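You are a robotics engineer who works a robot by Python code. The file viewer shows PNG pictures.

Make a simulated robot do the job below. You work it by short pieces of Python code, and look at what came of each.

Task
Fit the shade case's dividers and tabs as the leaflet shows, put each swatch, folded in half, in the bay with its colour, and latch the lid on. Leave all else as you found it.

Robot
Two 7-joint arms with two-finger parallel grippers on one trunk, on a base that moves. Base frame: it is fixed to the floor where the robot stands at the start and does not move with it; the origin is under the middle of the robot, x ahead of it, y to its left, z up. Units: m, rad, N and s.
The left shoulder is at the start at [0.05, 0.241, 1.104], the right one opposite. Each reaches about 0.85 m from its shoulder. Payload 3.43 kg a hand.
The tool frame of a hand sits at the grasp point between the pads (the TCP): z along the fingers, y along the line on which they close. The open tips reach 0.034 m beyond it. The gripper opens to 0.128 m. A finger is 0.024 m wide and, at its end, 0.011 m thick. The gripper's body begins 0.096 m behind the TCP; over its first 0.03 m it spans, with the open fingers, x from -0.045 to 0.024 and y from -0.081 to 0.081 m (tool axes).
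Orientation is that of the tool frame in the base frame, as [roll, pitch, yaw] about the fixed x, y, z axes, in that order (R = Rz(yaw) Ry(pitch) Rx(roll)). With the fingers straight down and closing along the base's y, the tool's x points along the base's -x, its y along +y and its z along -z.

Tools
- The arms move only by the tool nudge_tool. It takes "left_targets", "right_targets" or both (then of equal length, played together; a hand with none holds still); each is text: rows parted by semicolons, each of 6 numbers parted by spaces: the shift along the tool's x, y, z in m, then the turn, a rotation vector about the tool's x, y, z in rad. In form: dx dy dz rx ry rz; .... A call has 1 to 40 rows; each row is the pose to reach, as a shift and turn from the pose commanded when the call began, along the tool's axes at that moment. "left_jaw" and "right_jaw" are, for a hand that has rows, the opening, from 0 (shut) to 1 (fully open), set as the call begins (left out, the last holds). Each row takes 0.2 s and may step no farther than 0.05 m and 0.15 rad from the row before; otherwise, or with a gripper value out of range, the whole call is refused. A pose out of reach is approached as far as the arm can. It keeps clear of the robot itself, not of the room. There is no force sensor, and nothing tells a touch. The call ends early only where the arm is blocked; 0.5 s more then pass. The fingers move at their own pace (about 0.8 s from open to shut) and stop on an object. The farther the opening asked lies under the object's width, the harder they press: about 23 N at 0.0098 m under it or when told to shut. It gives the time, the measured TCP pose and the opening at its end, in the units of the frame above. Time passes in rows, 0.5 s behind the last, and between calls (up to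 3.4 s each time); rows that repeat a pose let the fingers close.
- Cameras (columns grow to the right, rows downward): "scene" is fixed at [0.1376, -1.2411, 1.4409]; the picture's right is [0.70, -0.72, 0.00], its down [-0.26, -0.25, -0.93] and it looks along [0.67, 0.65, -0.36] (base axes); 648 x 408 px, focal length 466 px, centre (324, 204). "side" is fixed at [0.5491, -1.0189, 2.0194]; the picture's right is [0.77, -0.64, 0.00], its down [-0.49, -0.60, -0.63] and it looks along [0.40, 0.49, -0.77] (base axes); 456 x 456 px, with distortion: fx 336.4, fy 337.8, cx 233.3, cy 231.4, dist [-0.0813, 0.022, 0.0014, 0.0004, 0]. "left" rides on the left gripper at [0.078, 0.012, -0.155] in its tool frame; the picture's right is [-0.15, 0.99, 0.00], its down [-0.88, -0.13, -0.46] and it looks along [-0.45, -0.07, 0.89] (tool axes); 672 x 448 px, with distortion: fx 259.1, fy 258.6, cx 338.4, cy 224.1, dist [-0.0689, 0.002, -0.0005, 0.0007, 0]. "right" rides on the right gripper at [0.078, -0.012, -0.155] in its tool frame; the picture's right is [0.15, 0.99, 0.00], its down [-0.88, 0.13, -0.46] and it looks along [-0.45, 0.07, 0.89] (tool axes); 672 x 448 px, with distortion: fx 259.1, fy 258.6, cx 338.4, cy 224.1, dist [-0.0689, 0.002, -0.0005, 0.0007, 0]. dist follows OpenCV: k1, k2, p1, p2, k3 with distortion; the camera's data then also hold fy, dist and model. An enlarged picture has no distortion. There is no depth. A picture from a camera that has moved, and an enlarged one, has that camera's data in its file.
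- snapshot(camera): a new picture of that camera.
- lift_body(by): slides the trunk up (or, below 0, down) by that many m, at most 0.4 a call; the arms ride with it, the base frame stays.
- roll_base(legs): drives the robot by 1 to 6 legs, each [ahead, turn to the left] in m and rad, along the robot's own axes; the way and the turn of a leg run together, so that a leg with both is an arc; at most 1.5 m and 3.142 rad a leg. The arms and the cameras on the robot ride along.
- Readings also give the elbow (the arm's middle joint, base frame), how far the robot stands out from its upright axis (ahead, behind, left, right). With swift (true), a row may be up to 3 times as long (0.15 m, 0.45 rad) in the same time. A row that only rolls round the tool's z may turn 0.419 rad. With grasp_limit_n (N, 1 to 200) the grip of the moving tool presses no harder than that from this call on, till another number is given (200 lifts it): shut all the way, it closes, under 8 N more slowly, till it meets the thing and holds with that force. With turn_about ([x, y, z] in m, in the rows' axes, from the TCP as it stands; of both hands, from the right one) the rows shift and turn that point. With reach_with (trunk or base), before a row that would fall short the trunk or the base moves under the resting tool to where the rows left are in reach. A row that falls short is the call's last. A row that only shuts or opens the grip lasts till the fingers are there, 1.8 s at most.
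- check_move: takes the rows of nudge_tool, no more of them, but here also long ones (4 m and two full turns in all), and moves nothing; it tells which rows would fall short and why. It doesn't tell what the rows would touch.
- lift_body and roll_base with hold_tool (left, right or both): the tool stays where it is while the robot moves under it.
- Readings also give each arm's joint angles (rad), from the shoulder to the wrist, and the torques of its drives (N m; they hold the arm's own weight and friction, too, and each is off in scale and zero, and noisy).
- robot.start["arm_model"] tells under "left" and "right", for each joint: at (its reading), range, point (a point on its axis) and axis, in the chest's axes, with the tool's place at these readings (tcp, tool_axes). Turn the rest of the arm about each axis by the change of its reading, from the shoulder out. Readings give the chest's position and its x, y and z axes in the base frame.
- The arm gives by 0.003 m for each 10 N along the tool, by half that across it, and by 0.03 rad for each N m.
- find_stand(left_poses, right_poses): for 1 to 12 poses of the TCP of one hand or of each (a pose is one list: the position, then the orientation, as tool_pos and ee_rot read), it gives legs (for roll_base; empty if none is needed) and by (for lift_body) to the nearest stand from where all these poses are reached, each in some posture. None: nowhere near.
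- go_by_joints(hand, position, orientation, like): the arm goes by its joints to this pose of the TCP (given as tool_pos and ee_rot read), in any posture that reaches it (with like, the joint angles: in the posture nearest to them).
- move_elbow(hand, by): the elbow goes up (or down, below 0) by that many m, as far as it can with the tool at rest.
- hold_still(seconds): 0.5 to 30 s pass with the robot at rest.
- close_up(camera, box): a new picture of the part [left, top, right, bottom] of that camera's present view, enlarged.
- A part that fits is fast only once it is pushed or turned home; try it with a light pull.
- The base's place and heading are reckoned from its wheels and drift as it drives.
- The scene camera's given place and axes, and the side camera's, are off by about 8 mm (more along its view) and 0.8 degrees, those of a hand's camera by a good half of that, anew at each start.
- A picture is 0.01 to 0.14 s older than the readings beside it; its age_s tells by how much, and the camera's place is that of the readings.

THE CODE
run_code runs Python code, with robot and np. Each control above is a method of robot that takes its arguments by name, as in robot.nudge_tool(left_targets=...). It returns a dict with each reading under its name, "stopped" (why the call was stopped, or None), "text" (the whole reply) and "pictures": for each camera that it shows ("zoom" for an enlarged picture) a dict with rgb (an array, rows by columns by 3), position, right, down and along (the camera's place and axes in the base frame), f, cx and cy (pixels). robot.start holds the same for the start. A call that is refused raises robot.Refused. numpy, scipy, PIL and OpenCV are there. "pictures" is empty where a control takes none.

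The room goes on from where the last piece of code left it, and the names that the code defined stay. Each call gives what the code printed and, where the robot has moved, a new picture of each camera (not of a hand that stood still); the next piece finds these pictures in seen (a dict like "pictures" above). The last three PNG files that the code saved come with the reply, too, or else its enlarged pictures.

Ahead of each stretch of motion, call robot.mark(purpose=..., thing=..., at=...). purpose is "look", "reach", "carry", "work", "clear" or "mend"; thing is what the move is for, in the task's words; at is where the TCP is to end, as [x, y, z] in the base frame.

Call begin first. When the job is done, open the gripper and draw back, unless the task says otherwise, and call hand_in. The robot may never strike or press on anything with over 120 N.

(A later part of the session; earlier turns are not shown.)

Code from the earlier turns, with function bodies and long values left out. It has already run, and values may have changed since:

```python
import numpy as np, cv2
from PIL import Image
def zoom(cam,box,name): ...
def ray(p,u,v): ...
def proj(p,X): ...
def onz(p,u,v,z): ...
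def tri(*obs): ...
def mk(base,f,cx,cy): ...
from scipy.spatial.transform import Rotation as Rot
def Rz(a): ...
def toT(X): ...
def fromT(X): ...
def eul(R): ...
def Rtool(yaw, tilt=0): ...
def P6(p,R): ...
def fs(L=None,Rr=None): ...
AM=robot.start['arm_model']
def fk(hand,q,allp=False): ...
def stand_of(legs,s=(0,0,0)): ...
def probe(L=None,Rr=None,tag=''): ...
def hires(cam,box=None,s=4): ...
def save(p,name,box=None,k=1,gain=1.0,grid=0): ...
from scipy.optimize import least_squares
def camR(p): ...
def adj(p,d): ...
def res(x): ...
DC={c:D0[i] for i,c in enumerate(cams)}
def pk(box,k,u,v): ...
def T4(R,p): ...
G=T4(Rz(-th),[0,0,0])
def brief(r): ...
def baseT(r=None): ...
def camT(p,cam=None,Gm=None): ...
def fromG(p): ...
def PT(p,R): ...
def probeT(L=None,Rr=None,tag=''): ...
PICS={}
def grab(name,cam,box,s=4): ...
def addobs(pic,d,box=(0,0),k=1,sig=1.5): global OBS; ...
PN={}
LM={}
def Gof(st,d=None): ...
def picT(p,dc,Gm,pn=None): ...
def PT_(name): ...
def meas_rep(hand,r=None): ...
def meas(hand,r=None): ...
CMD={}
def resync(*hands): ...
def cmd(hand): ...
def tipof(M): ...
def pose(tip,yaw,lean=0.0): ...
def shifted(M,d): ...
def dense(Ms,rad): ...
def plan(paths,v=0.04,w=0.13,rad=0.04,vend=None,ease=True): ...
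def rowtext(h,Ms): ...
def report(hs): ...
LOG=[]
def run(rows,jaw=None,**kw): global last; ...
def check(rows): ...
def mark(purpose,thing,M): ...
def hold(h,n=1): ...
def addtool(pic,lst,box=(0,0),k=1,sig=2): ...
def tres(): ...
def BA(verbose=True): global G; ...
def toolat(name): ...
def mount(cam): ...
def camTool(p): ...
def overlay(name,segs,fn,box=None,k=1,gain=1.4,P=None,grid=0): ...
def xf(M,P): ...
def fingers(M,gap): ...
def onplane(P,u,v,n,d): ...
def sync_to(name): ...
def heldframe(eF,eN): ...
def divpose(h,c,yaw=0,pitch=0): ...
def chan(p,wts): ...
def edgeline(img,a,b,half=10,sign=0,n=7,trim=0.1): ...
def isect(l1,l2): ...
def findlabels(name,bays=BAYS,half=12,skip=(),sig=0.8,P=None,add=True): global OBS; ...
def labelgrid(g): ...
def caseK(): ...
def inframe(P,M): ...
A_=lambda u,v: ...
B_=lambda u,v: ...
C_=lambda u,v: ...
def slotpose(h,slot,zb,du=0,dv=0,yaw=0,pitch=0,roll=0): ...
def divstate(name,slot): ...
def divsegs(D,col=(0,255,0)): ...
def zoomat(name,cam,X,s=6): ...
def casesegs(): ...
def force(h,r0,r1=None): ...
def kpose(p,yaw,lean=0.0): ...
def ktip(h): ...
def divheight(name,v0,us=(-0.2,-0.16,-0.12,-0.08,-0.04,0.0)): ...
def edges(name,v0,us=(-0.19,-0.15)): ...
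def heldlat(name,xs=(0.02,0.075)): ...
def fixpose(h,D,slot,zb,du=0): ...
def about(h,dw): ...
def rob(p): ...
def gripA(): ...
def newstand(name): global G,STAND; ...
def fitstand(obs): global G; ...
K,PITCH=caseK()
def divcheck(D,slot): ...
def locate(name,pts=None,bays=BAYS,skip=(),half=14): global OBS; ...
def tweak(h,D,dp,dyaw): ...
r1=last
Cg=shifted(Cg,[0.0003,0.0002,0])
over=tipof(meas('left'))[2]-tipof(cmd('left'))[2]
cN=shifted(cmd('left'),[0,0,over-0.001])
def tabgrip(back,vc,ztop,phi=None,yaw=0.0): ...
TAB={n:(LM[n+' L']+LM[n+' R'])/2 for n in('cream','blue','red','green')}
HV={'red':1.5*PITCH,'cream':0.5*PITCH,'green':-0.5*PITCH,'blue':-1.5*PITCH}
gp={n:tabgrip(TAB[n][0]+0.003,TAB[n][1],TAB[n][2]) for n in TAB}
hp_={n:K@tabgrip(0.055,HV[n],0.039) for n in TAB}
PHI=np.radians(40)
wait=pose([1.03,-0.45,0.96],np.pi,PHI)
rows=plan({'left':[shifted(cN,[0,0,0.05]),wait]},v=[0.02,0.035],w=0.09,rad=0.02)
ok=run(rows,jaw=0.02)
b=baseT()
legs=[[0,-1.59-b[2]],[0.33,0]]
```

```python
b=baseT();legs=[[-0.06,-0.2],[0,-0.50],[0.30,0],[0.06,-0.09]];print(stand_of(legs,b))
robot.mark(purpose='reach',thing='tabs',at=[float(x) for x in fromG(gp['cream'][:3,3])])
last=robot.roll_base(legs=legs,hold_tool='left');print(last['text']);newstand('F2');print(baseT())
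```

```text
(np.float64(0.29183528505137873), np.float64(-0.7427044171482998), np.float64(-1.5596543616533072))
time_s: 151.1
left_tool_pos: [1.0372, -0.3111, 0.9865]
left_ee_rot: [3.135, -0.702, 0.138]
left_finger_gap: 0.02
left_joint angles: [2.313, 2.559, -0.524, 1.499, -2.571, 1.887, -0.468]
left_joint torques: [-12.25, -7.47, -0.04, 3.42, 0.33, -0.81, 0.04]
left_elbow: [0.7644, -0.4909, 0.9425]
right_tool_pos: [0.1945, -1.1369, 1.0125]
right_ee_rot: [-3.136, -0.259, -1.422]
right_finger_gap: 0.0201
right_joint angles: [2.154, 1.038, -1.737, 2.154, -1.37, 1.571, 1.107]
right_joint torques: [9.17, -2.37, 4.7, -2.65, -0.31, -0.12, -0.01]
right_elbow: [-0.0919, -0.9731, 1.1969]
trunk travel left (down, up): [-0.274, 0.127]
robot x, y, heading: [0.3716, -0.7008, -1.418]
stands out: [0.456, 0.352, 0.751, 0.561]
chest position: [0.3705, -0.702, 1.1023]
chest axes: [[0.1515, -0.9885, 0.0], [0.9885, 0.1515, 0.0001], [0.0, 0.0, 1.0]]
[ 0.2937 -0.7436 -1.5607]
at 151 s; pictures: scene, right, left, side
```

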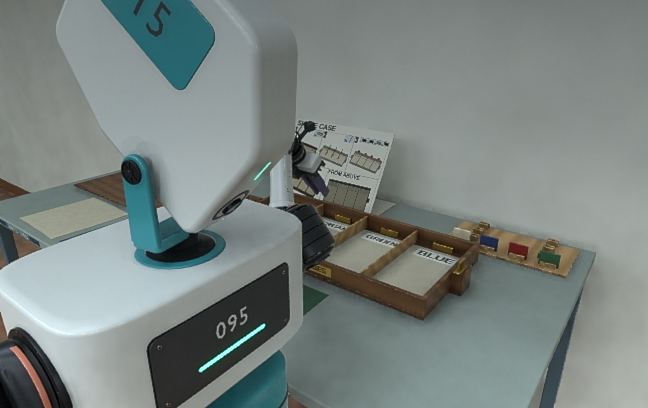

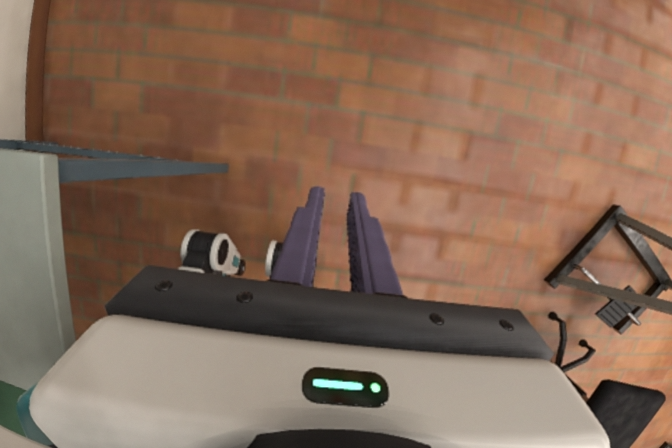

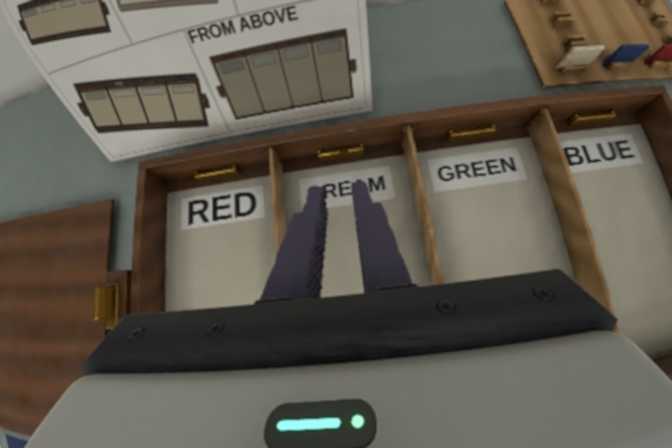

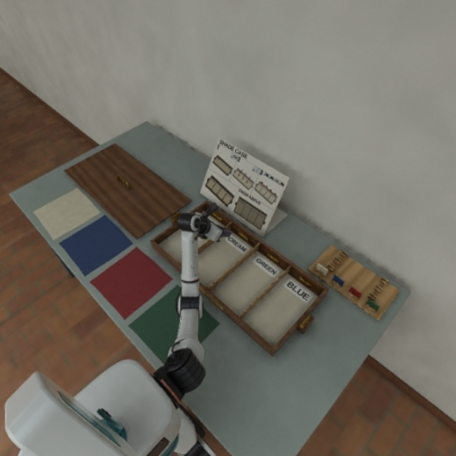

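```python
p=grab('L21','left',[100,0,672,260],4)
fitstand([(seen['left'],'left',{'RED FL':(182,227),'RED BR':(262,185),'GREEN FL':(437,191),'GREEN FR':(527,179),'BLUE FR':(641,164),'BLUE BR':(632,134)})])
locate('L21',skip=('CREAM FL','CREAM FR','BLUE BL','BLUE FL'))
def chestT(r=None,base=None,dz=0):
    r=r or last;b=baseT(r) if base is None else base
    return T4(Rz(b[2]),[b[0],b[1],r['chest position'][2]+dz])
def ik(h,M,q0,ez=None,C=None):
    """joints for the pose M (table frame), nearest q0, or with the elbow at height ez"""
    C=chestT() if C is None else C;T=np.linalg.inv(C)@M;rg=np.array(AM[h]['range'])
    def f(q):
        P,R,ps,ax=fk(h,q,True);r=np.r_[(P-T[:3,3])*1000,Rot.from_matrix(R@T[:3,:3].T).as_rotvec()*300,(q-q0)*0.1]
        return r if ez is None else np.r_[r,(ps[3][2]+C[2,3]-ez)*20]
    s=least_squares(f,np.clip(q0,rg[:,0]+1e-3,rg[:,1]-1e-3),bounds=(rg[:,0],rg[:,1]));P,R,ps,ax=fk(h,s.x,True)
    return s.x,xf(C,ps[3])[0],float(np.linalg.norm(s.fun[:6]))
def follow(h,Ms,q=None,C=None):
    q=np.array(last[h+'_joint angles'] if q is None else q);out=[]
    for M in Ms: q,e,er=ik(h,M,q,C=C);out.append((q,e,er))
    return out
TAB={n:(LM[n+' L']+LM[n+' R'])/2 for n in('cream','blue','red','green')}
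gp={n:tabgrip(TAB[n][0]+0.004,TAB[n][1],TAB[n][2]) for n in TAB};hp_={n:K@tabgrip(0.056,HV[n],0.039) for n in TAB}
print(baseT(),'elbow',xf(G,last['left_elbow']))
mid=pose([1.08,-0.75,0.98],np.pi,PHI)
for q,e,er in follow('left',plan({'left':[mid,shifted(gp['cream'],[0,0,0.05])]})['left']): print(np.round(q,2),e,round(er,1))
for nm,M in [('g '+n,gp[n]) for n in gp]+[('h '+n,hp_[n]) for n in('blue','green','cream')]:
    for ez in(1.1,1.2):
        q,e,er=ik('left',M,np.array([1.5,1.9,-1.8,1.0,-1.2,1.0,-0.3]),ez);print(nm,np.round(q,2),e,round(er,1))
Image.fromarray(np.zeros((8,8,3),np.uint8)).save('a.png')
```

```text
L21 (1412, 2938, 3)
stand [ 0.0062 -0.0057 -0.0275] res px [-0.7  0.9  1.4 -1.2 -2.2  0.5  0.4 -0.1  2.4 -0.3 -1.  -0.1] base [ 0.2947 -0.7445 -1.561 ]
L21 pn [ 2.1  0.  -0.3  0.3 -0.4 -5.7] rms 0.17 12 corners
[ 0.2947 -0.7445 -1.561 ] elbow [[ 0.7134 -0.5928  0.9425]]
[ 2.34  2.55 -0.55  1.55 -2.58  1.91 -0.44] [ 0.7154 -0.5977  0.9392] 0.0
[ 2.39  2.53 -0.61  1.62 -2.6   1.93 -0.38] [ 0.7208 -0.6093  0.932 ] 0.0
[ 2.46  2.51 -0.71  1.72 -2.63  1.96 -0.3 ] [ 0.7282 -0.6252  0.924 ] 0.0
[ 2.51  2.49 -0.81  1.79 -2.66  1.99 -0.21] [ 0.7353 -0.6401  0.9185] 0.0
[ 2.56  2.46 -0.92  1.85 -2.68  2.   -0.12] [ 0.7424 -0.6539  0.9154] 0.0
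[ 2.58  2.45 -1.04  1.89 -2.69  2.01 -0.01] [ 0.7471 -0.6608  0.9157] 0.0
[ 2.59  2.42 -1.15  1.92 -2.69  2.01  0.11] [ 0.7541 -0.6679  0.9189] 0.0
[ 2.62  2.38 -1.27  1.92 -2.72  2.    0.21] [ 0.7639 -0.6798  0.9232] 0.0
[ 2.64  2.34 -1.38  1.85 -2.75  1.93  0.27] [ 0.7717 -0.6897  0.9274] 0.0
[ 2.66  2.31 -1.45  1.72 -2.77  1.82  0.29] [ 0.7776 -0.6968  0.9314] 0.0
[ 2.67  2.27 -1.52  1.58 -2.78  1.7   0.3 ] [ 0.7854 -0.7053  0.9383] 0.0
[ 2.69  2.22 -1.59  1.42 -2.79  1.58  0.32] [ 0.7953 -0.716   0.9486] 0.0
[ 2.71  2.18 -1.63  1.31 -2.8   1.51  0.32] [ 0.8021 -0.7236  0.9568] 0.0
[ 2.72  2.16 -1.65  1.26 -2.79  1.47  0.32] [ 0.8051 -0.7272  0.9607] 0.0
g cream [ 1.57  2.12 -1.72  1.24 -2.05  0.92  0.9 ] [ 0.8095 -0.6442  1.1   ] 0.0
g cream [ 0.75  2.08 -1.61  1.24 -1.58  0.51  1.05] [ 0.8159 -0.6981  1.1998] 0.0
g blue [ 1.56  1.94 -1.73  1.18 -2.09  0.98  1.02] [ 0.8319 -0.6964  1.1   ] 0.0
g blue [ 0.39  1.97 -1.28  1.18 -1.56  0.56  1.18] [ 0.829  -0.7551  1.1996] 0.0
g red [ 1.54  1.72 -1.72  1.03 -2.09  1.01  1.09] [ 0.8456 -0.7624  1.1   ] 0.0
g red [-0.32  1.97 -0.76  1.03 -1.28  0.54  1.16] [ 0.828  -0.8368  1.1994] 0.0
g green [ 1.63  1.45 -1.87  0.75 -2.    1.    1.07] [ 0.8423 -0.8458  1.0999] 0.0
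g green [ 2.11  1.4  -2.57  0.75 -1.79  0.91  1.11] [ 0.8403 -0.8534  1.1209] 0.0
h blue [ 1.57  2.38 -1.7   1.72 -2.21  1.05  1.11] [ 0.7628 -0.5795  1.1   ] 0.0
h blue [ 1.05  2.34 -1.67  1.72 -2.06  0.73  1.37] [ 0.7721 -0.6149  1.1998] 0.0
h green [ 1.02  2.57 -1.95  1.58 -1.63  0.33  0.83] [ 0.7187 -0.5735  1.2264] 0.1
h green [ 1.02  2.57 -1.95  1.58 -1.63  0.33  0.83] [ 0.7187 -0.5736  1.2266] 0.0
h cream [ 1.12  2.57 -2.29  1.09 -0.1   0.41 -0.77] [ 0.7156 -0.5585  1.201 ] 0.1
h cream [ 1.12  2.57 -2.29  1.09 -0.1   0.41 -0.77] [ 0.7156 -0.5586  1.2011] 0.0
at 151 s; pictures: a.png
```

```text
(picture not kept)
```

```python
pre=shifted(gp['green'],[-0.03,0.0,0.09])
q1_,e,er=ik('left',pre,np.array([1.4,1.5,-1.7,0.9,-2.0,1.0,1.05]),1.15);print(q1_,e,er)
q0_=np.array(last['left_joint angles']);C=chestT()
for t in np.linspace(0,1,11):
    P,R,ps,ax=fk('left',q0_+(q1_-q0_)*t,True);M=C@T4(R,P)
    print(round(t,1),'tip',tipof(M),'cam',xf(M,[0.078,0.012,-0.155])[0],'elbow',xf(C,ps[3])[0])
Image.fromarray(np.zeros((8,8,3),np.uint8)).save('a.png')
```

```text
[ 2.668   1.5309 -2.5656  0.992  -2.1926  1.3028  1.0518] [ 0.8459 -0.8147  1.1154] 0.029652751847600262
0.0 tip [ 1.0332 -0.4541  0.9593] cam [ 0.971  -0.4643  1.1542] elbow [ 0.7133 -0.5921  0.9438]
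0.1 tip [ 1.0952 -0.5424  0.9536] cam [ 1.0381 -0.5381  1.1503] elbow [ 0.7412 -0.6147  0.9505]
0.2 tip [ 1.1396 -0.635   0.9495] cam [ 1.0894 -0.6201  1.1475] elbow [ 0.766  -0.6389  0.96  ]
0.3 tip [ 1.1674 -0.7264  0.946 ] cam [ 1.1245 -0.705   1.1452] elbow [ 0.7876 -0.6639  0.9722]
0.4 tip [ 1.1814 -0.8116  0.9423] cam [ 1.145  -0.788   1.1425] elbow [ 0.8058 -0.6892  0.9871]
0.5 tip [ 1.1852 -0.8867  0.9379] cam [ 1.1534 -0.8645  1.139 ] elbow [ 0.8205 -0.714   1.0042]
0.6 tip [ 1.1835 -0.949   0.933 ] cam [ 1.1532 -0.9311  1.1347] elbow [ 0.8319 -0.7378  1.0235]
0.7 tip [ 1.1805 -0.997   0.9285] cam [ 1.1483 -0.9854  1.1304] elbow [ 0.8399 -0.7602  1.0445]
0.8 tip [ 1.1802 -1.0302  0.9263] cam [ 1.1421 -1.0263  1.1275] elbow [ 0.8448 -0.7806  1.067 ]
0.9 tip [ 1.1854 -1.0492  0.9289] cam [ 1.1374 -1.0533  1.128 ] elbow [ 0.8467 -0.7989  1.0907]
1.0 tip [ 1.1974 -1.0551  0.9394] cam [ 1.1356 -1.0671  1.1343] elbow [ 0.8459 -0.8147  1.1154]
at 151 s; pictures: a.png
```

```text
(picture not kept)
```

```python
pre=shifted(gp['green'],[-0.012,0.0,0.06])
q1_,e,er=ik('left',pre,np.array([1.5,1.5,-1.6,0.9,-2.0,1.1,1.05]));print(q1_,e,er)
for t in np.linspace(0,1,11):
    P,R,ps,ax=fk('left',q0_+(q1_-q0_)*t,True);M=C@T4(R,P)
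    print(round(t,1),'tip',tipof(M),'cam',xf(M,[0.078,0.012,-0.155])[0],'elbow',xf(C,ps[3])[0])
Image.fromarray(np.zeros((8,8,3),np.uint8)).save('a.png')
```

```text
[ 1.5964  1.5092 -1.5407  0.8718 -2.1854  1.2087  1.0195] [ 0.8449 -0.8282  1.1039] 1.2047363001147148e-05
0.0 tip [ 1.0332 -0.4541  0.9593] cam [ 0.971  -0.4643  1.1542] elbow [ 0.7133 -0.5921  0.9438]
0.1 tip [ 1.0912 -0.5074  0.9964] cam [ 1.0224 -0.5138  1.1892] elbow [ 0.7403 -0.5983  0.9707]
0.2 tip [ 1.1393 -0.5699  1.0256] cam [ 1.0668 -0.5727  1.2172] elbow [ 0.7647 -0.6096  0.9973]
0.3 tip [ 1.1771 -0.6388  1.0452] cam [ 1.1035 -0.6384  1.2363] elbow [ 0.7863 -0.6259  1.0225]
0.4 tip [ 1.2048 -0.7105  1.0538] cam [ 1.1321 -0.7082  1.2453] elbow [ 0.8049 -0.6466  1.0456]
0.5 tip [ 1.2232 -0.782   1.0513] cam [ 1.1527 -0.7791  1.2436] elbow [ 0.8202 -0.6713  1.0657]
0.6 tip [ 1.2331 -0.8503  1.0382] cam [ 1.1656 -0.8483  1.2316] elbow [ 0.8321 -0.6994  1.0822]
0.7 tip [ 1.2359 -0.913   1.0157] cam [ 1.1713 -0.9133  1.21  ] elbow [ 0.8406 -0.7299  1.0945]
0.8 tip [ 1.233  -0.9685  0.9854] cam [ 1.1707 -0.9722  1.1804] elbow [ 0.8455 -0.7622  1.1024]
0.9 tip [ 1.2258 -1.0159  0.9493] cam [ 1.1645 -1.0237  1.1445] elbow [ 0.847  -0.7952  1.1056]
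1.0 tip [ 1.2153 -1.055   0.9094] cam [ 1.1536 -1.067   1.1043] elbow [ 0.8449 -0.8282  1.1039]
at 151 s; pictures: a.png
```

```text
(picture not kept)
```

```python
def byjoints(h,M,q):
    global last
    Mr=np.linalg.inv(G)@M
    last=robot.go_by_joints(hand=h,position=[float(x) for x in Mr[:3,3]],orientation=[float(x) for x in eul(Mr[:3,:3])],like=[float(x) for x in q]);LOG.append(last)
    CMD[h]=Mr;print('t',last['time_s'],last['stopped'],[l for l in last['text'].split('\n') if not l.startswith(('time_s','left_','right_','trunk','robot x','stands','chest'))]);report([h])
mark('reach','green tab',gp['green'])
byjoints('left',pre,q1_)
p=grab('L22','left',[0,60,520,330],5);overlay('L22',[([LM[n]],(255,0,0)) for n in LM if ' ' in n],'a.png',k=0.5,gain=1.5);
```

```text
t 153.6 None []
left tip [ 1.2153 -1.0538  0.9084] err [-0.0625  1.1051 -1.0612] rot [-0.4471 -1.8699  6.6648] gap 0.02 
   q [1.52, 1.508, -1.459, 0.862, -2.192, 1.204, 1.019] elbow [ 0.8441 -0.8287  1.1043] 
   tq [4.22, 0.44, 4.37, -0.53, -0.5, -0.7, -0.05]
L22 (1776, 3138, 3)
at 154 s; pictures: scene, left, side, a.png
```

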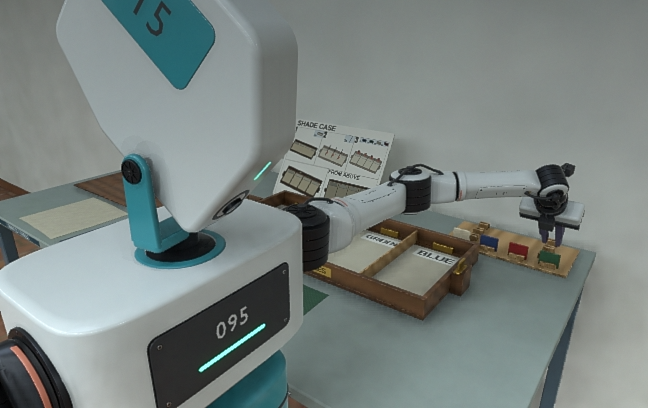

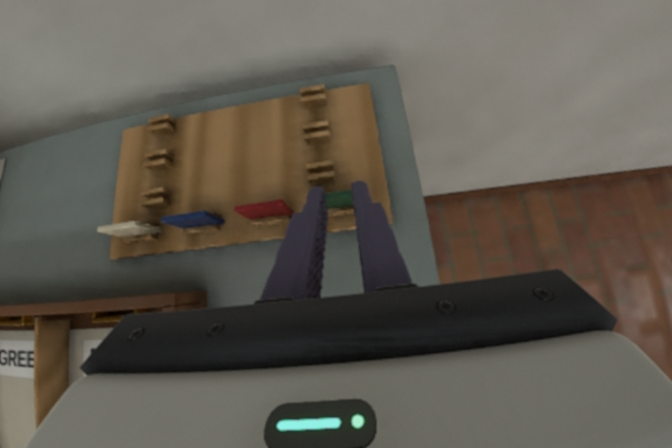

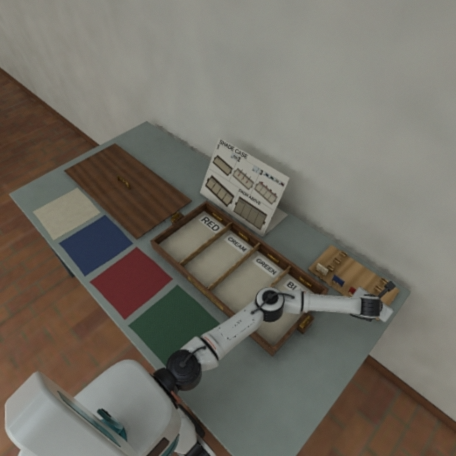

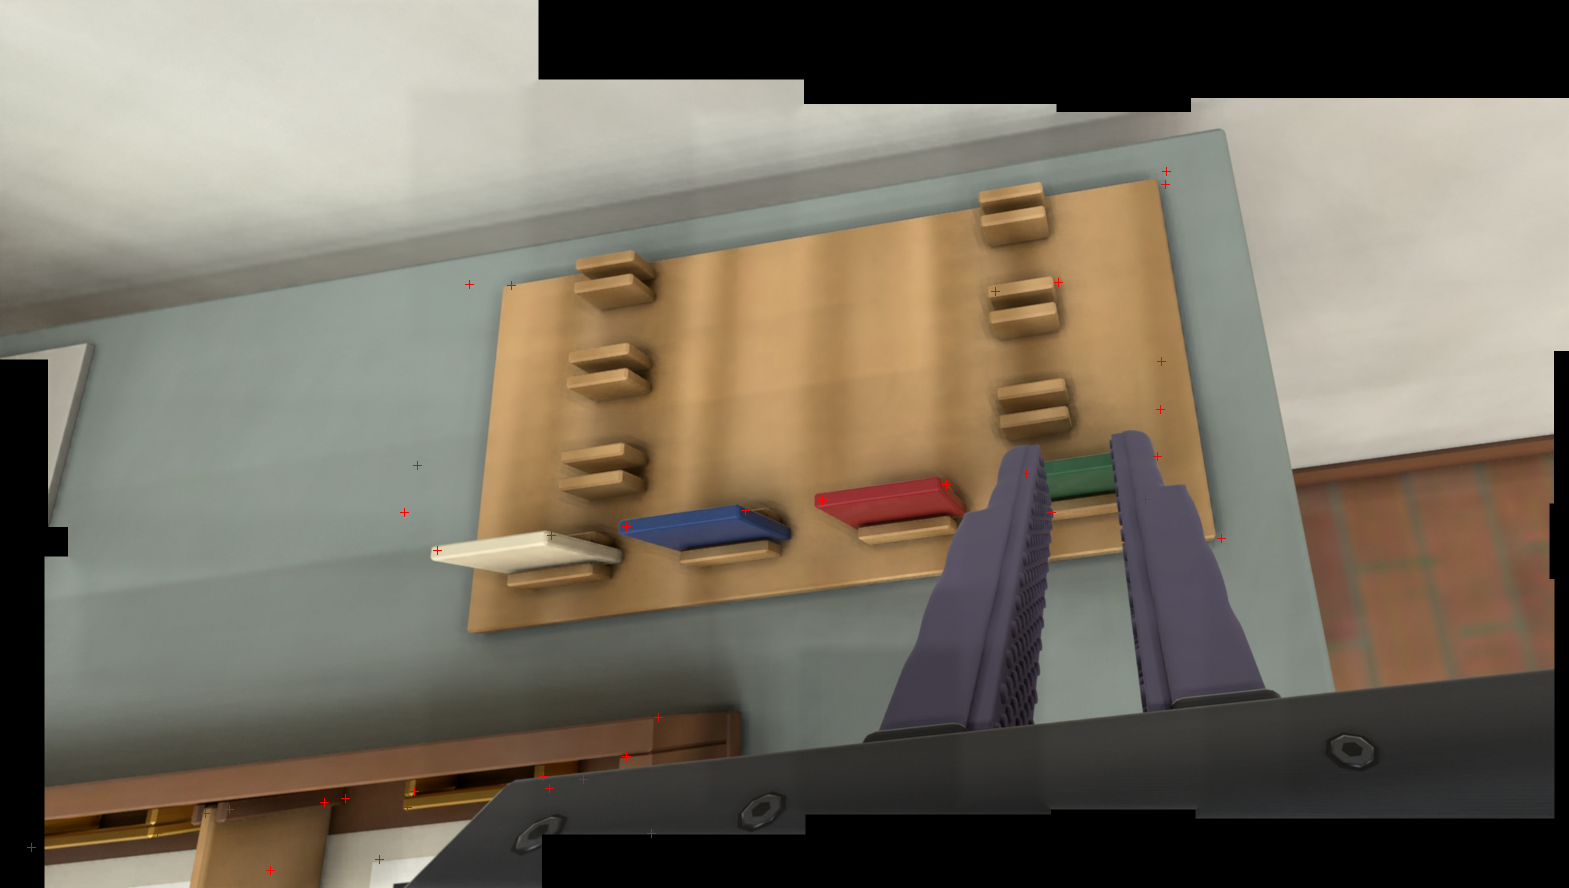

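```python
addobs('L22',{'cream L':(433,551),'cream R':(548,535),'blue L':(621,525),'blue R':(739,510),'red L':(816,498),'red R':(940,482),'rack BL':(505,286),'rack BR':(1158,181),'rack FR':(1214,536),'outer BR':(653,718),'inner BR':(621,758),'tBR':(1223,130),'hold2 back L':(990,289),'hold2 back R':(1053,280)},k=0.5,sig=1.5)
BA();K,PITCH=caseK();sync_to('L22')
TAB={n:(LM[n+' L']+LM[n+' R'])/2 for n in('cream','blue','red','green')};print(TAB)
yT=np.arctan2(-(TAB['cream'][0]-TAB['green'][0]),TAB['cream'][1]-TAB['green'][1]);print(yT)
def gtab(n,phi=None): return tabgrip(TAB[n][0]+0.004,TAB[n][1],TAB[n][2],phi,yT)
g=gtab('green')
run(plan({'left':[shifted(g,[-0.002,0,0.030])]},v=0.011),jaw=0.064)
p=grab('L23','left',[60,70,460,280],5)
M=toolat('L23')
overlay('L23',[([LM[n]],(255,0,0)) for n in LM if ' ' in n]+fingers(M,0.064),'a.png',k=0.7,gain=1.5);
```

```text
rms 0.364523172670178 bad []
scene [-0.0003 -0.0047  0.0173 -0.0138  0.0073  0.0023]
side [ 0.0012 -0.0031 -0.0111 -0.0001 -0.0039 -0.0039]
right [ 0.0017  0.0018 -0.0072  0.0052  0.0005 -0.0066]
left [-0.0009  0.0027  0.0063  0.0001 -0.0016 -0.0052]
F1 [ 0.0143 -0.0051  0.0001 -0.0002 -0.     -0.0263]
F2 [ 0.006  -0.0016  0.     -0.0001 -0.0001 -0.0325]
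R1 [-0.0129  0.0016  0.     -0.      0.0001 -0.0138]
R2 [-0.0125  0.0004  0.0002  0.0001 -0.0001 -0.009 ]
pn L17 [ 0.146  -0.2442 -0.464   0.2725 -0.1386 -0.1381]
pn L18 [-0.171   1.1302 -0.0379 -1.4864  0.1499  0.6354]
pn L19 [ 0.5789  0.967  -0.3145  1.511  -0.0901  1.1479]
pn L20 [ 0.7498 -0.4347 -0.0873  1.037   0.1485 -0.6577]
pn L21 [-0.007   0.0635 -0.0973  0.1908  0.0496 -0.069 ]
pn L22 [ 0.0076 -0.0637  0.1264 -0.1691 -0.1616  0.1069]
{'cream': array([ 1.2321, -0.8139,  0.8685]), 'blue': array([ 1.2324, -0.8938,  0.8683]), 'red': array([ 1.2327, -0.9737,  0.8684]), 'green': array([ 1.2332, -1.0535,  0.8682])}
0.004575120782903016
rows 5 t 154.9 stopped None ["left joints allow a turn about the tool's z of: [4.014, -1.92]"]
left tip [ 1.2245 -1.0556  0.8803] err [-0.5102 -1.7866  0.7215] rot [ -4.3492  -0.9299 -10.1895] gap 0.0643 
   q [1.443, 1.473, -1.492, 0.773, -2.122, 1.1, 1.018] elbow [ 0.8417 -0.8392  1.0987] 
   tq [4.08, 1.14, 3.56, -1.03, -0.51, -0.62, -0.03]
L23 (1230, 2248, 3)
at 155 s; pictures: scene, left, side, a.png
```

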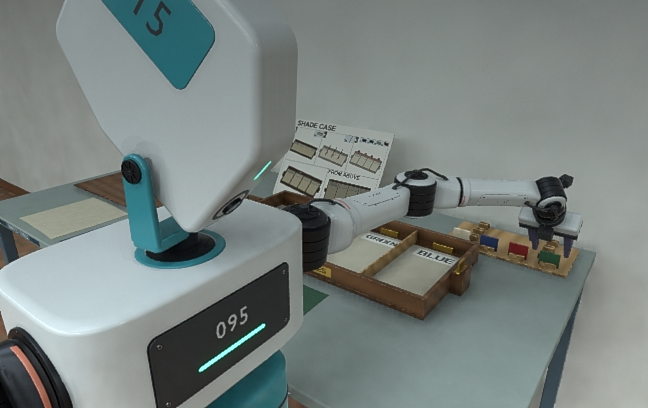

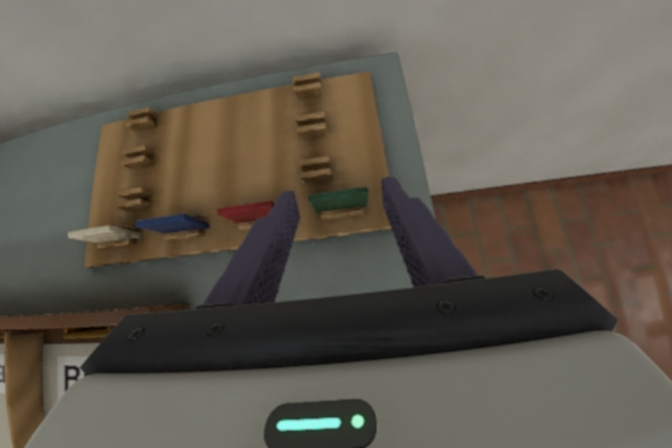

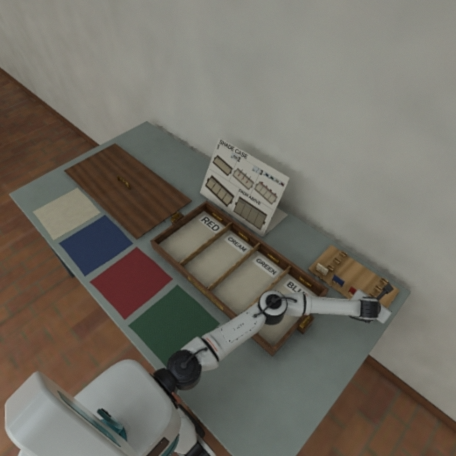

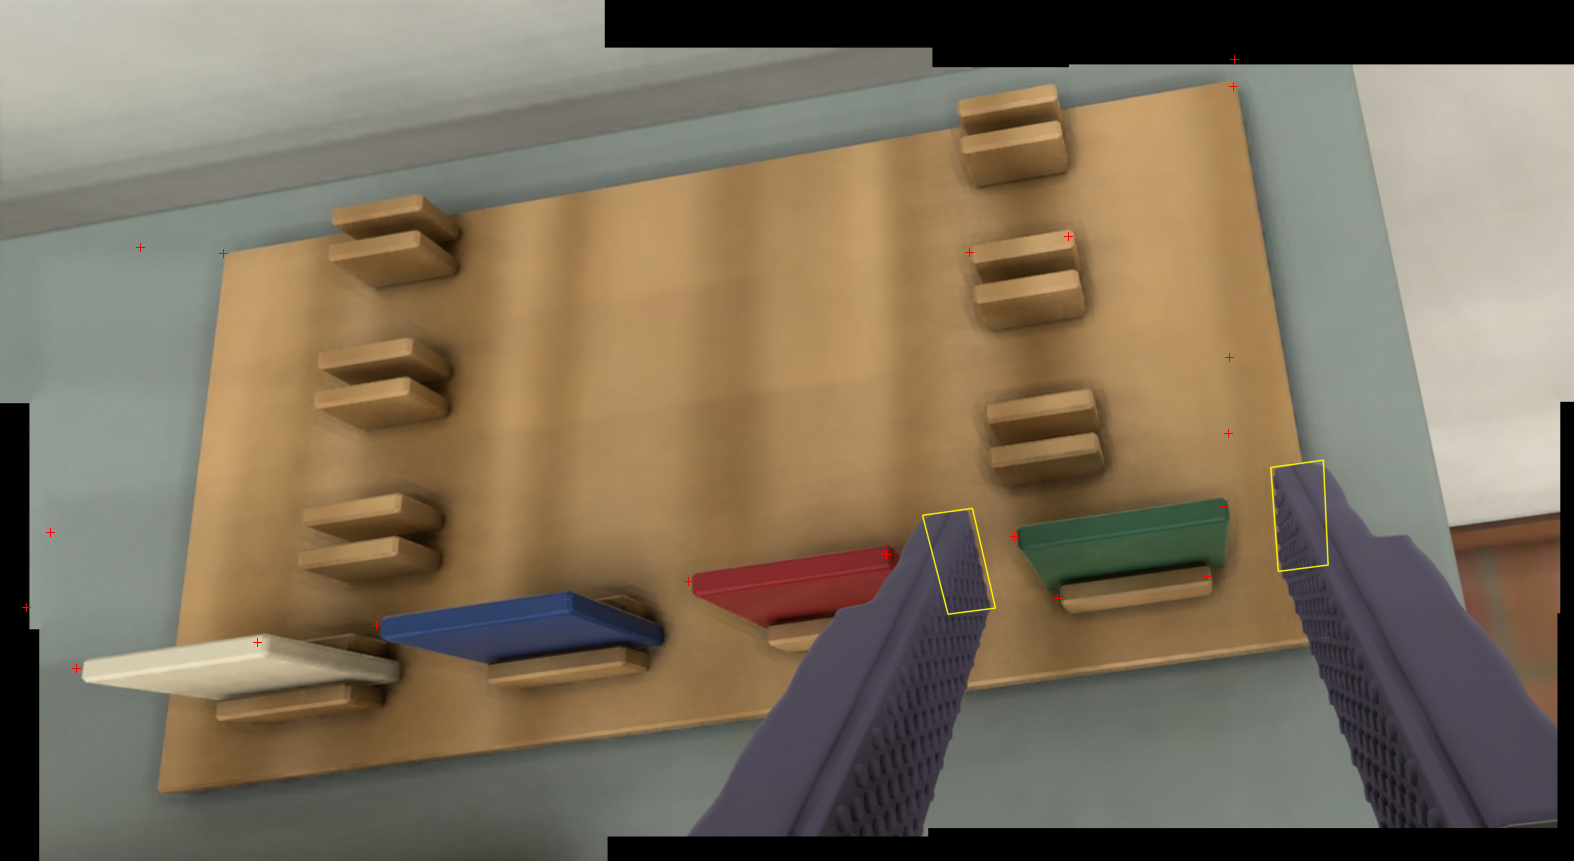

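```python
def locpts(name,d,k=1,box=(0,0),sig=1.5):
    p=PICS[name];lite={k_:v for k_,v in p.items() if k_ not in('rgb','state')}
    X=np.array([LM[n] for n in d]);uv=np.array([pk(box,k,*d[n]) for n in d])
    fn=lambda x:np.r_[((proj(picT(lite,DC[p['cam']],Gof(p['stand']),x),X)-uv)/(sig/k)).ravel(),x/[.001,.001,.001,.002,.002,.003]]
    s=least_squares(fn,np.zeros(6),loss='soft_l1',x_scale=0.001);PN[name]=s.x
    print(name,'pn',np.round(1000*s.x,1),'rms %.2f'%np.sqrt(np.mean(s.fun[:-6]**2)));addobs(name,d,box,k,sig)
def correct(h,name,tgt):
    """command that moves the tool from where the picture shows it to tgt"""
    return tgt@np.linalg.inv(toolat(name))@cmd(h)
locpts('L23',{'cream L':(84,670),'cream R':(266,643),'blue L':(383,626),'blue R':(570,600),'red L':(693,582),'red R':(891,554),'green L':(1018,537),'green R':(1226,507),'rack BL':(225,254),'rack BR':(1235,82),'hold2 back L':(973,252),'hold2 back R':(1072,236)},k=0.7)
M=toolat('L23');print(tipof(M)-tipof(g),eul(M[:3,:3]@g[:3,:3].T))
t=correct('left','L23',g)
mark('reach','green tab',g)
run(plan({'left':[shifted(t,[0,0,0.015]),t]},v=0.01,rad=0.005))
run(hold('left'),jaw=0.0)
p=grab('L24','left',[240,110,440,260],6)
overlay('L24',[([LM[n]],(255,0,0)) for n in LM if ' ' in n],'a.png',k=1,gain=1.6)
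zoomat('z1','scene',TAB['green']);overlay('z1',[],'b.png',k=2,gain=1.6,box=[170,80,480,340]);
```

```text
L23 pn [ 0.1  0.9  0.7  1.6  4.  -1.5] rms 0.59
[-0.0025 -0.0013  0.0308] [-0.0034  0.0017 -0.0092]
rows 6 t 156.4 stopped None ["left joints allow a turn about the tool's z of: [4.014, -1.92]"]
left tip [ 1.2266 -1.0541  0.8476] err [-0.7147 -1.7514 -0.9673] rot [ 0.04    6.8026 -8.8201] gap 0.0643 
   q [1.358, 1.442, -1.522, 0.719, -2.061, 1.026, 1.047] elbow [ 0.841  -0.8478  1.0906] 
   tq [4.26, 2.97, 3.29, -1.43, -0.53, -0.64, -0.01]
rows 1 t 157.9 stopped None ["left joints allow a turn about the tool's z of: [4.014, -1.92]"]
left tip [ 1.2268 -1.054   0.8477] err [-0.7147 -1.7514 -1.0673] rot [ 5.4365  0.8263 -8.3129] gap 0.0488 
   q [1.356, 1.442, -1.524, 0.724, -2.07, 1.026, 1.054] elbow [ 0.841  -0.8478  1.0906] 
   tq [4.62, 2.29, 3.35, -1.8, -0.53, -0.59, -0.02]
L24 (921, 1240, 3)
at 158 s; pictures: scene, left, side, a.png, b.png
```

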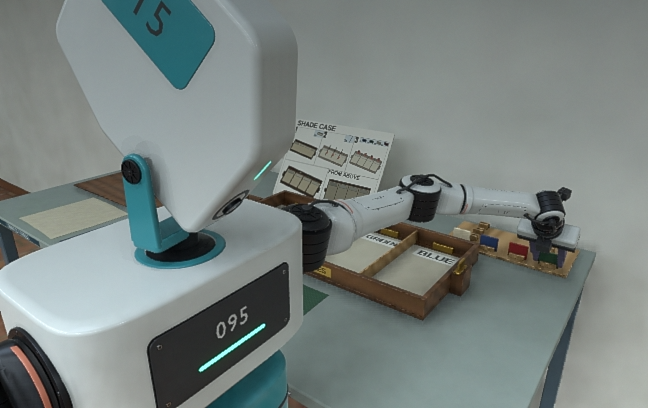

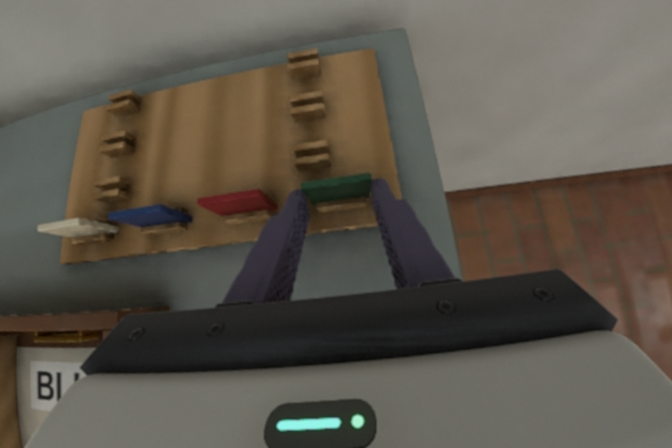

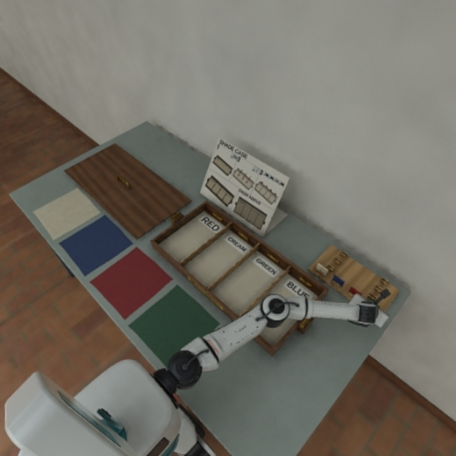

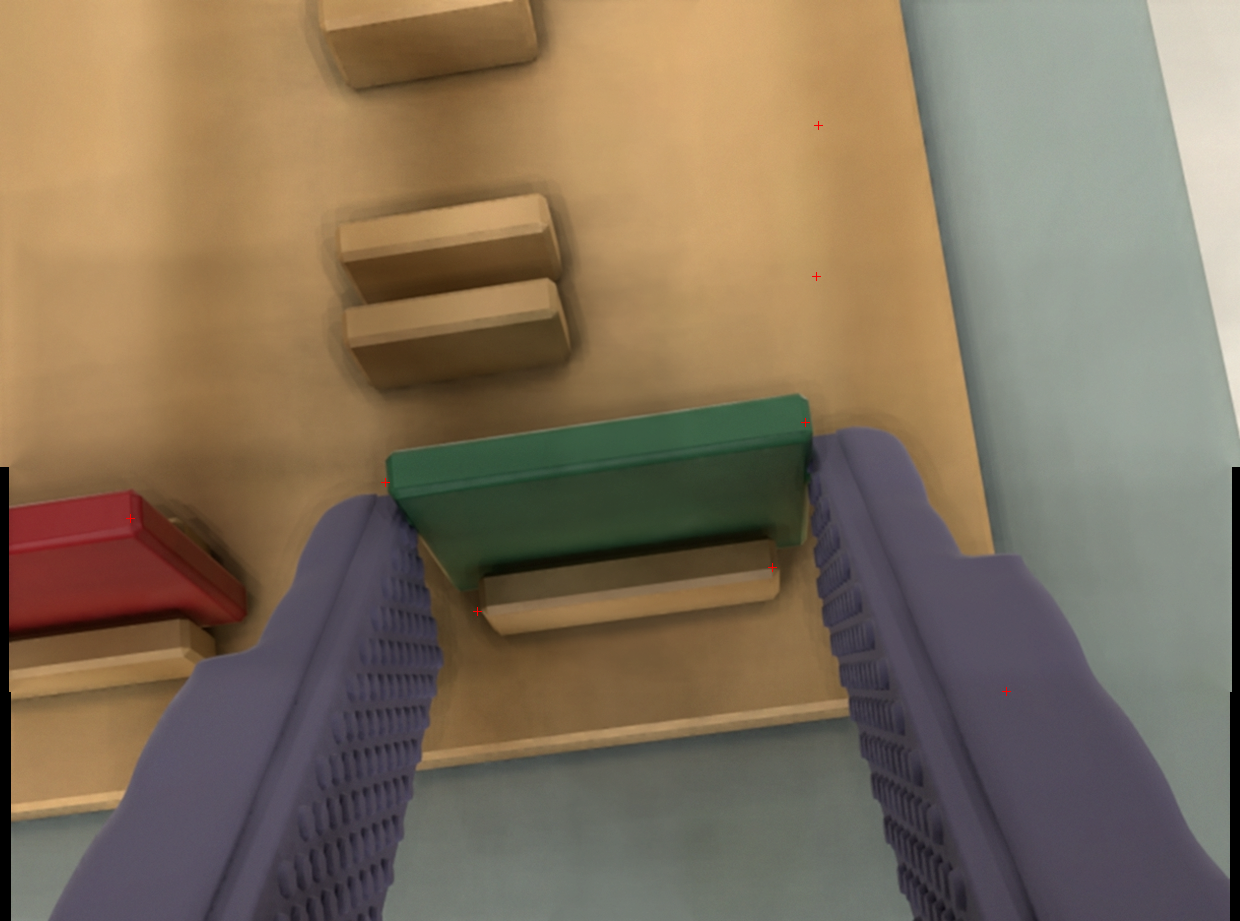

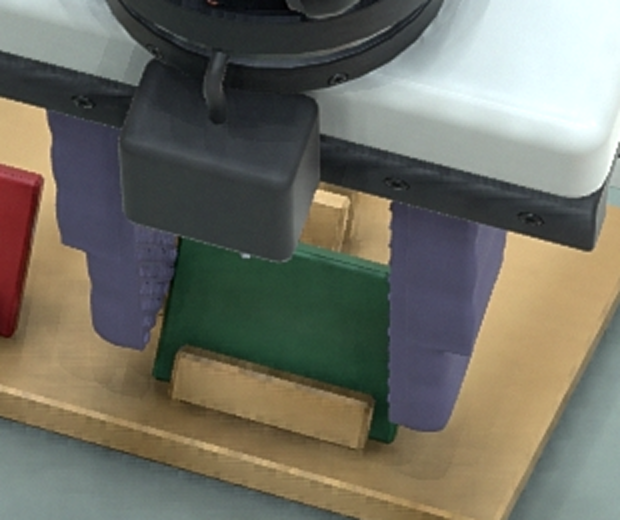

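```python
TW,TT,TH=0.0497,0.006,0.040
# held tab's frame: origin at the middle of its back face's bottom edge, axes of the case
HELDT=np.linalg.inv(g)@T4(Rz(yT),TAB['green']+[0.003+0.001,0,-TH+0.001])
def tabpose(n,zb,du=0,dv=0): return K@T4(np.eye(3),[0.0554+du,HV[n]+dv,zb])@np.linalg.inv(HELDT)
c=cmd('left');hov=tabpose('green',0.05,-0.012)
rows=plan({'left':[shifted(c,[0,0,0.025]),shifted(c,[-0.01,0.005,0.085]),shifted(hov,[0,-0.17,0.045]),shifted(hov,[0,-0.02,0.03]),hov]},v=[0.012,0.03,0.04,0.04,0.02],rad=[0,0.03,0.05,0.02])
for (q,e,er),m in zip(follow('left',rows['left']),rows['left']): print(np.round(q,2),e,round(er,1),tipof(m))
check(rows)
mark('carry','green tab',tabpose('green',0))
n1=[i for i,m in enumerate(rows['left']) if tipof(m)[1]>-0.80][0]
ok=run({'left':rows['left'][:n1+1]})
```

```text
[ 1.37  1.45 -1.52  0.74 -2.08  1.04  1.06] [ 0.8415 -0.8447  1.0922] 0.0 [ 1.2275 -1.0522  0.8527]
[ 1.39  1.45 -1.51  0.74 -2.1   1.06  1.05] [ 0.8418 -0.8436  1.0939] 0.0 [ 1.2275 -1.0522  0.8607]
[ 1.42  1.46 -1.49  0.75 -2.12  1.09  1.03] [ 0.8421 -0.8424  1.096 ] 0.0 [ 1.2275 -1.0522  0.872 ]
[ 1.48  1.48 -1.46  0.8  -2.17  1.17  1.01] [ 0.8434 -0.8346  1.1008] 0.0 [ 1.2236 -1.0502  0.8974]
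[ 1.53  1.52 -1.41  0.88 -2.22  1.25  0.99] [ 0.845  -0.8221  1.1046] 0.0 [ 1.2174 -1.0433  0.9238]
[ 1.54  1.66 -1.4   1.07 -2.23  1.31  1.03] [ 0.8465 -0.7806  1.1063] 0.0 [ 1.2044 -1.0128  0.9358]
[ 1.55  1.8  -1.41  1.24 -2.21  1.34  1.06] [ 0.8424 -0.7382  1.1071] 0.0 [ 1.191  -0.9775  0.9378]
[ 1.55  1.92 -1.42  1.39 -2.2   1.35  1.07] [ 0.8334 -0.6998  1.1073] 0.0 [ 1.1776 -0.9422  0.9399]
[ 1.56  2.04 -1.42  1.51 -2.18  1.35  1.06] [ 0.8204 -0.6644  1.1067] 0.0 [ 1.1641 -0.9069  0.9419]
[ 1.57  2.16 -1.42  1.61 -2.16  1.35  1.04] [ 0.8037 -0.6317  1.1052] 0.0 [ 1.1507 -0.8716  0.944 ]
[ 1.59  2.28 -1.42  1.7  -2.14  1.35  1.01] [ 0.7837 -0.6019  1.1029] 0.0 [ 1.1374 -0.8363  0.9459]
[ 1.6   2.39 -1.41  1.75 -2.12  1.33  0.95] [ 0.7617 -0.576   1.0995] 0.0 [ 1.1277 -0.7998  0.9463]
[ 1.62  2.48 -1.41  1.77 -2.1   1.3   0.88] [ 0.7399 -0.5551  1.095 ] 0.0 [ 1.1231 -0.7623  0.9445]
[ 1.64  2.57 -1.42  1.76 -2.07  1.26  0.78] [ 0.7203 -0.5397  1.0886] 0.0 [ 1.1228 -0.7246  0.9409]
[ 2.04  2.57 -1.31  1.72 -2.29  1.51  0.48] [ 0.7201 -0.5641  0.9936] 0.0 [ 1.1228 -0.687   0.9371]
[ 2.24  2.57 -1.22  1.68 -2.42  1.6   0.26] [ 0.7197 -0.5886  0.9529] 0.0 [ 1.1228 -0.6504  0.9298]
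[ 2.35  2.57 -1.19  1.66 -2.5   1.62  0.15] [ 0.7196 -0.6059  0.9321] 0.0 [ 1.1228 -0.6372  0.9166]
[ 2.42  2.57 -1.17  1.65 -2.55  1.63  0.09] [ 0.7196 -0.6173  0.9205] 0.0 [ 1.1228 -0.6309  0.9072]
[ 2.44  2.57 -1.17  1.65 -2.57  1.63  0.06] [ 0.7195 -0.622   0.9162] 0.0 [ 1.1228 -0.6282  0.9032]
19 rows: every row is in reach
rows 12 t 160.9 stopped None ["left joints allow a turn about the tool's z of: [4.189, -2.618]"]
left tip [ 1.128  -0.8018  0.9476] err [ 0.3286 -2.0094  1.2851] rot [ 3.2769  0.1673 -5.2132] gap 0.0488 
   q [1.642, 2.377, -1.415, 1.74, -2.143, 1.353, 0.925] elbow [ 0.7651 -0.579   1.0922] 
   tq [-6.77, -2.22, 6.29, -1.0, -0.48, -0.61, -0.07]
at 161 s; pictures: scene, left, side
```

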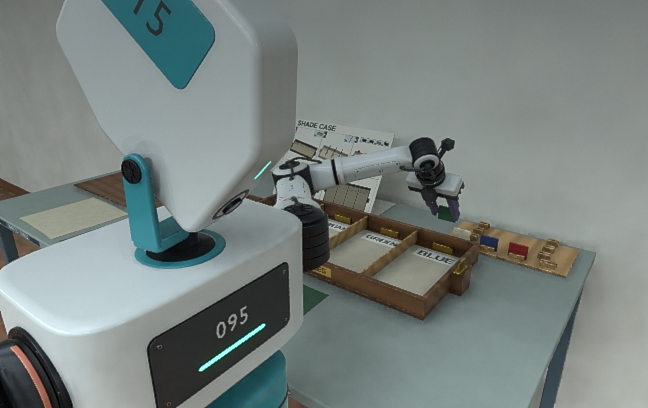

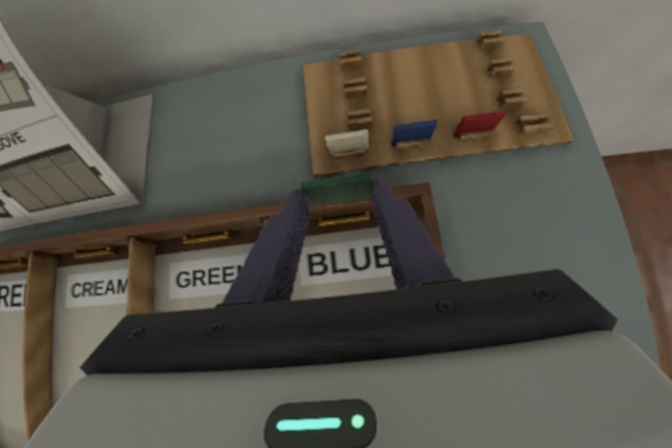

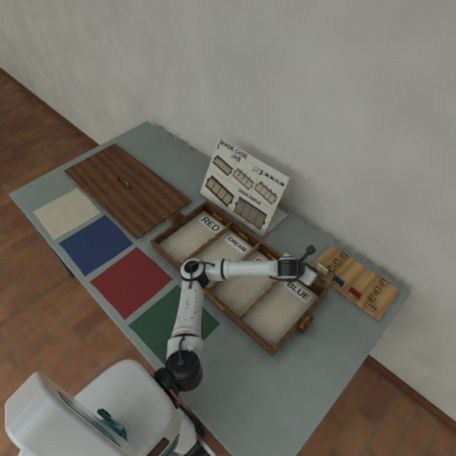

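```python
rest=plan({'left':[shifted(hov,[0,-0.02,0.025]),hov]},v=[0.04,0.015],rad=0.02)['left']
q,e,er=ik('left',cmd('left'),np.array(last['left_joint angles']),1.18);print(q,e)
seq=rest+[tabpose('green',0.02),tabpose('green',0)]
for (q,e,er),m in zip(follow('left',seq,q),seq): print(np.round(q,2),e,round(er,1),tipof(m))
p=grab('L25','left',[280,150,400,230],6);save(p,'a.png',k=1.5,gain=2.2,grid=50)
```

```text
[ 1.2347  2.4318 -1.4092  1.7533 -1.9429  1.0735  1.0908] [ 0.7521 -0.5796  1.1799]
[ 1.25  2.46 -1.43  1.76 -1.94  1.06  1.07] [ 0.7459 -0.5732  1.1791] 0.0 [ 1.1273 -0.7879  0.9449]
[ 1.27  2.51 -1.46  1.76 -1.92  1.02  1.02] [ 0.7337 -0.5612  1.177 ] 0.0 [ 1.1265 -0.7641  0.9421]
[ 1.5   2.57 -1.45  1.75 -2.01  1.14  0.86] [ 0.7204 -0.5402  1.1238] 0.0 [ 1.1254 -0.7301  0.938 ]
[ 1.99  2.57 -1.35  1.73 -2.27  1.47  0.54] [ 0.7202 -0.5592  1.0057] 0.0 [ 1.1243 -0.6961  0.9339]
[ 2.21  2.57 -1.25  1.7  -2.4   1.58  0.31] [ 0.7199 -0.585   0.9589] 0.0 [ 1.1232 -0.6621  0.9296]
[ 2.32  2.57 -1.2   1.67 -2.48  1.61  0.19] [ 0.7197 -0.6005  0.939 ] 0.0 [ 1.1228 -0.6437  0.9212]
[ 2.39  2.57 -1.18  1.66 -2.53  1.63  0.12] [ 0.7196 -0.6127  0.9259] 0.0 [ 1.1228 -0.6351  0.9117]
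[ 2.43  2.57 -1.17  1.65 -2.56  1.63  0.08] [ 0.7196 -0.62    0.9189] 0.0 [ 1.1228 -0.6302  0.9057]
[ 2.45  2.57 -1.17  1.65 -2.58  1.63  0.06] [ 0.7196 -0.623   0.9162] 0.0 [ 1.1228 -0.6282  0.9032]
[ 2.54  2.57 -1.19  1.59 -2.65  1.57 -0.01] [ 0.7198 -0.6418  0.9013] 0.0 [ 1.1348 -0.6282  0.8732]
[ 2.67  2.57 -1.18  1.59 -2.74  1.56 -0.1 ] [ 0.7199 -0.6674  0.8849] 0.0 [ 1.1348 -0.6282  0.8532]
L25 (485, 728, 3)
at 161 s; pictures: a.png
```

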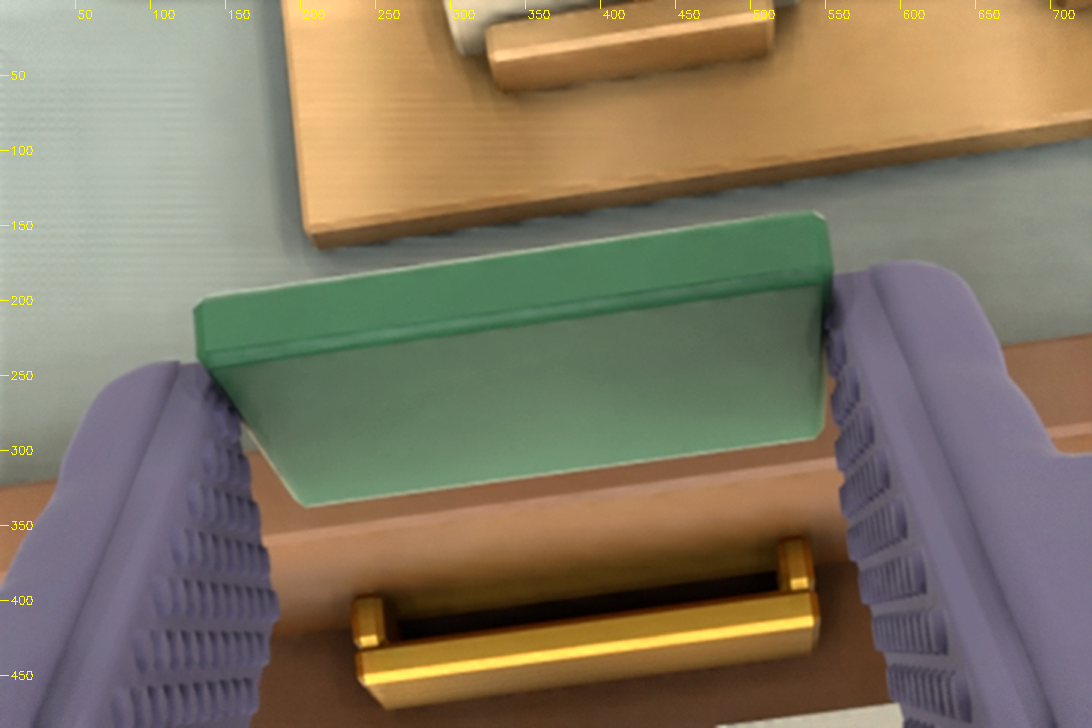

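```python
b=baseT();legs=[[-0.04,0.21]];nb=stand_of(legs,b);print(nb)
Cn=chestT(base=nb)
for nm,M in [('g '+n,gtab(n,np.radians(ph))) for n,ph in(('blue',40),('cream',40),('red',45))]+[('h '+n,K@tabgrip(0.056,HV[n],0.039,np.radians(ph))) for n,ph in(('blue',40),('green',40),('cream',40),('red',45))]:
    q,e,er=ik('left',M,np.array([1.57,2.0,-1.6,1.0,-2.0,1.0,0.9]),1.10,Cn);print(nm,np.round(q,2),e,round(er,1))
mark('carry','green tab',tabpose('green',0))
last=robot.roll_base(legs=legs);print(last['stopped'],last['text'].split('\n')[-1]);newstand('F3');print(baseT(),tipof(meas('left')))
p=grab('L26','left',[0,60,672,300],4);overlay('L26',[([LM[n]],(255,0,0)) for n in LM if ' ' in n],'a.png',k=0.5,gain=1.5);
```

```text
(np.float64(0.29029857728398767), np.float64(-0.7008366181443213), np.float64(-1.3560175952052114))
g blue [ 1.56  1.48 -1.74  1.   -2.09  1.02  1.1 ] [ 0.8466 -0.68    1.0998] 0.0
g cream [ 1.58  1.7  -1.74  1.17 -2.11  0.99  1.05] [ 0.8349 -0.6117  1.1001] 0.0
g red [ 1.59  1.24 -1.89  0.83 -2.11  0.97  1.24] [ 0.8423 -0.7529  1.0998] 0.0
h blue [ 1.58  1.94 -1.71  1.67 -2.26  1.17  1.28] [ 0.8069 -0.5453  1.1   ] 0.0
h green [ 1.58  2.35 -1.71  1.7  -2.14  0.95  0.93] [ 0.7234 -0.4502  1.1   ] 0.0
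h cream [ 1.57  2.56 -1.71  1.42 -1.75  0.76  0.31] [ 0.6661 -0.416   1.1   ] 0.0
h red [ 1.56  2.51 -1.87  0.77 -0.89  0.68 -0.66] [ 0.6807 -0.4232  1.0994] 0.0
None chest axes: [[0.3528, -0.9357, 0.0002], [0.9357, 0.3528, -0.0001], [0.0, 0.0002, 1.0]]
[ 0.2903 -0.6995 -1.359 ] [ 1.1188 -0.5867  0.9461]
L26 (1270, 3380, 3)
at 162 s; pictures: scene, right, left, side, a.png
```

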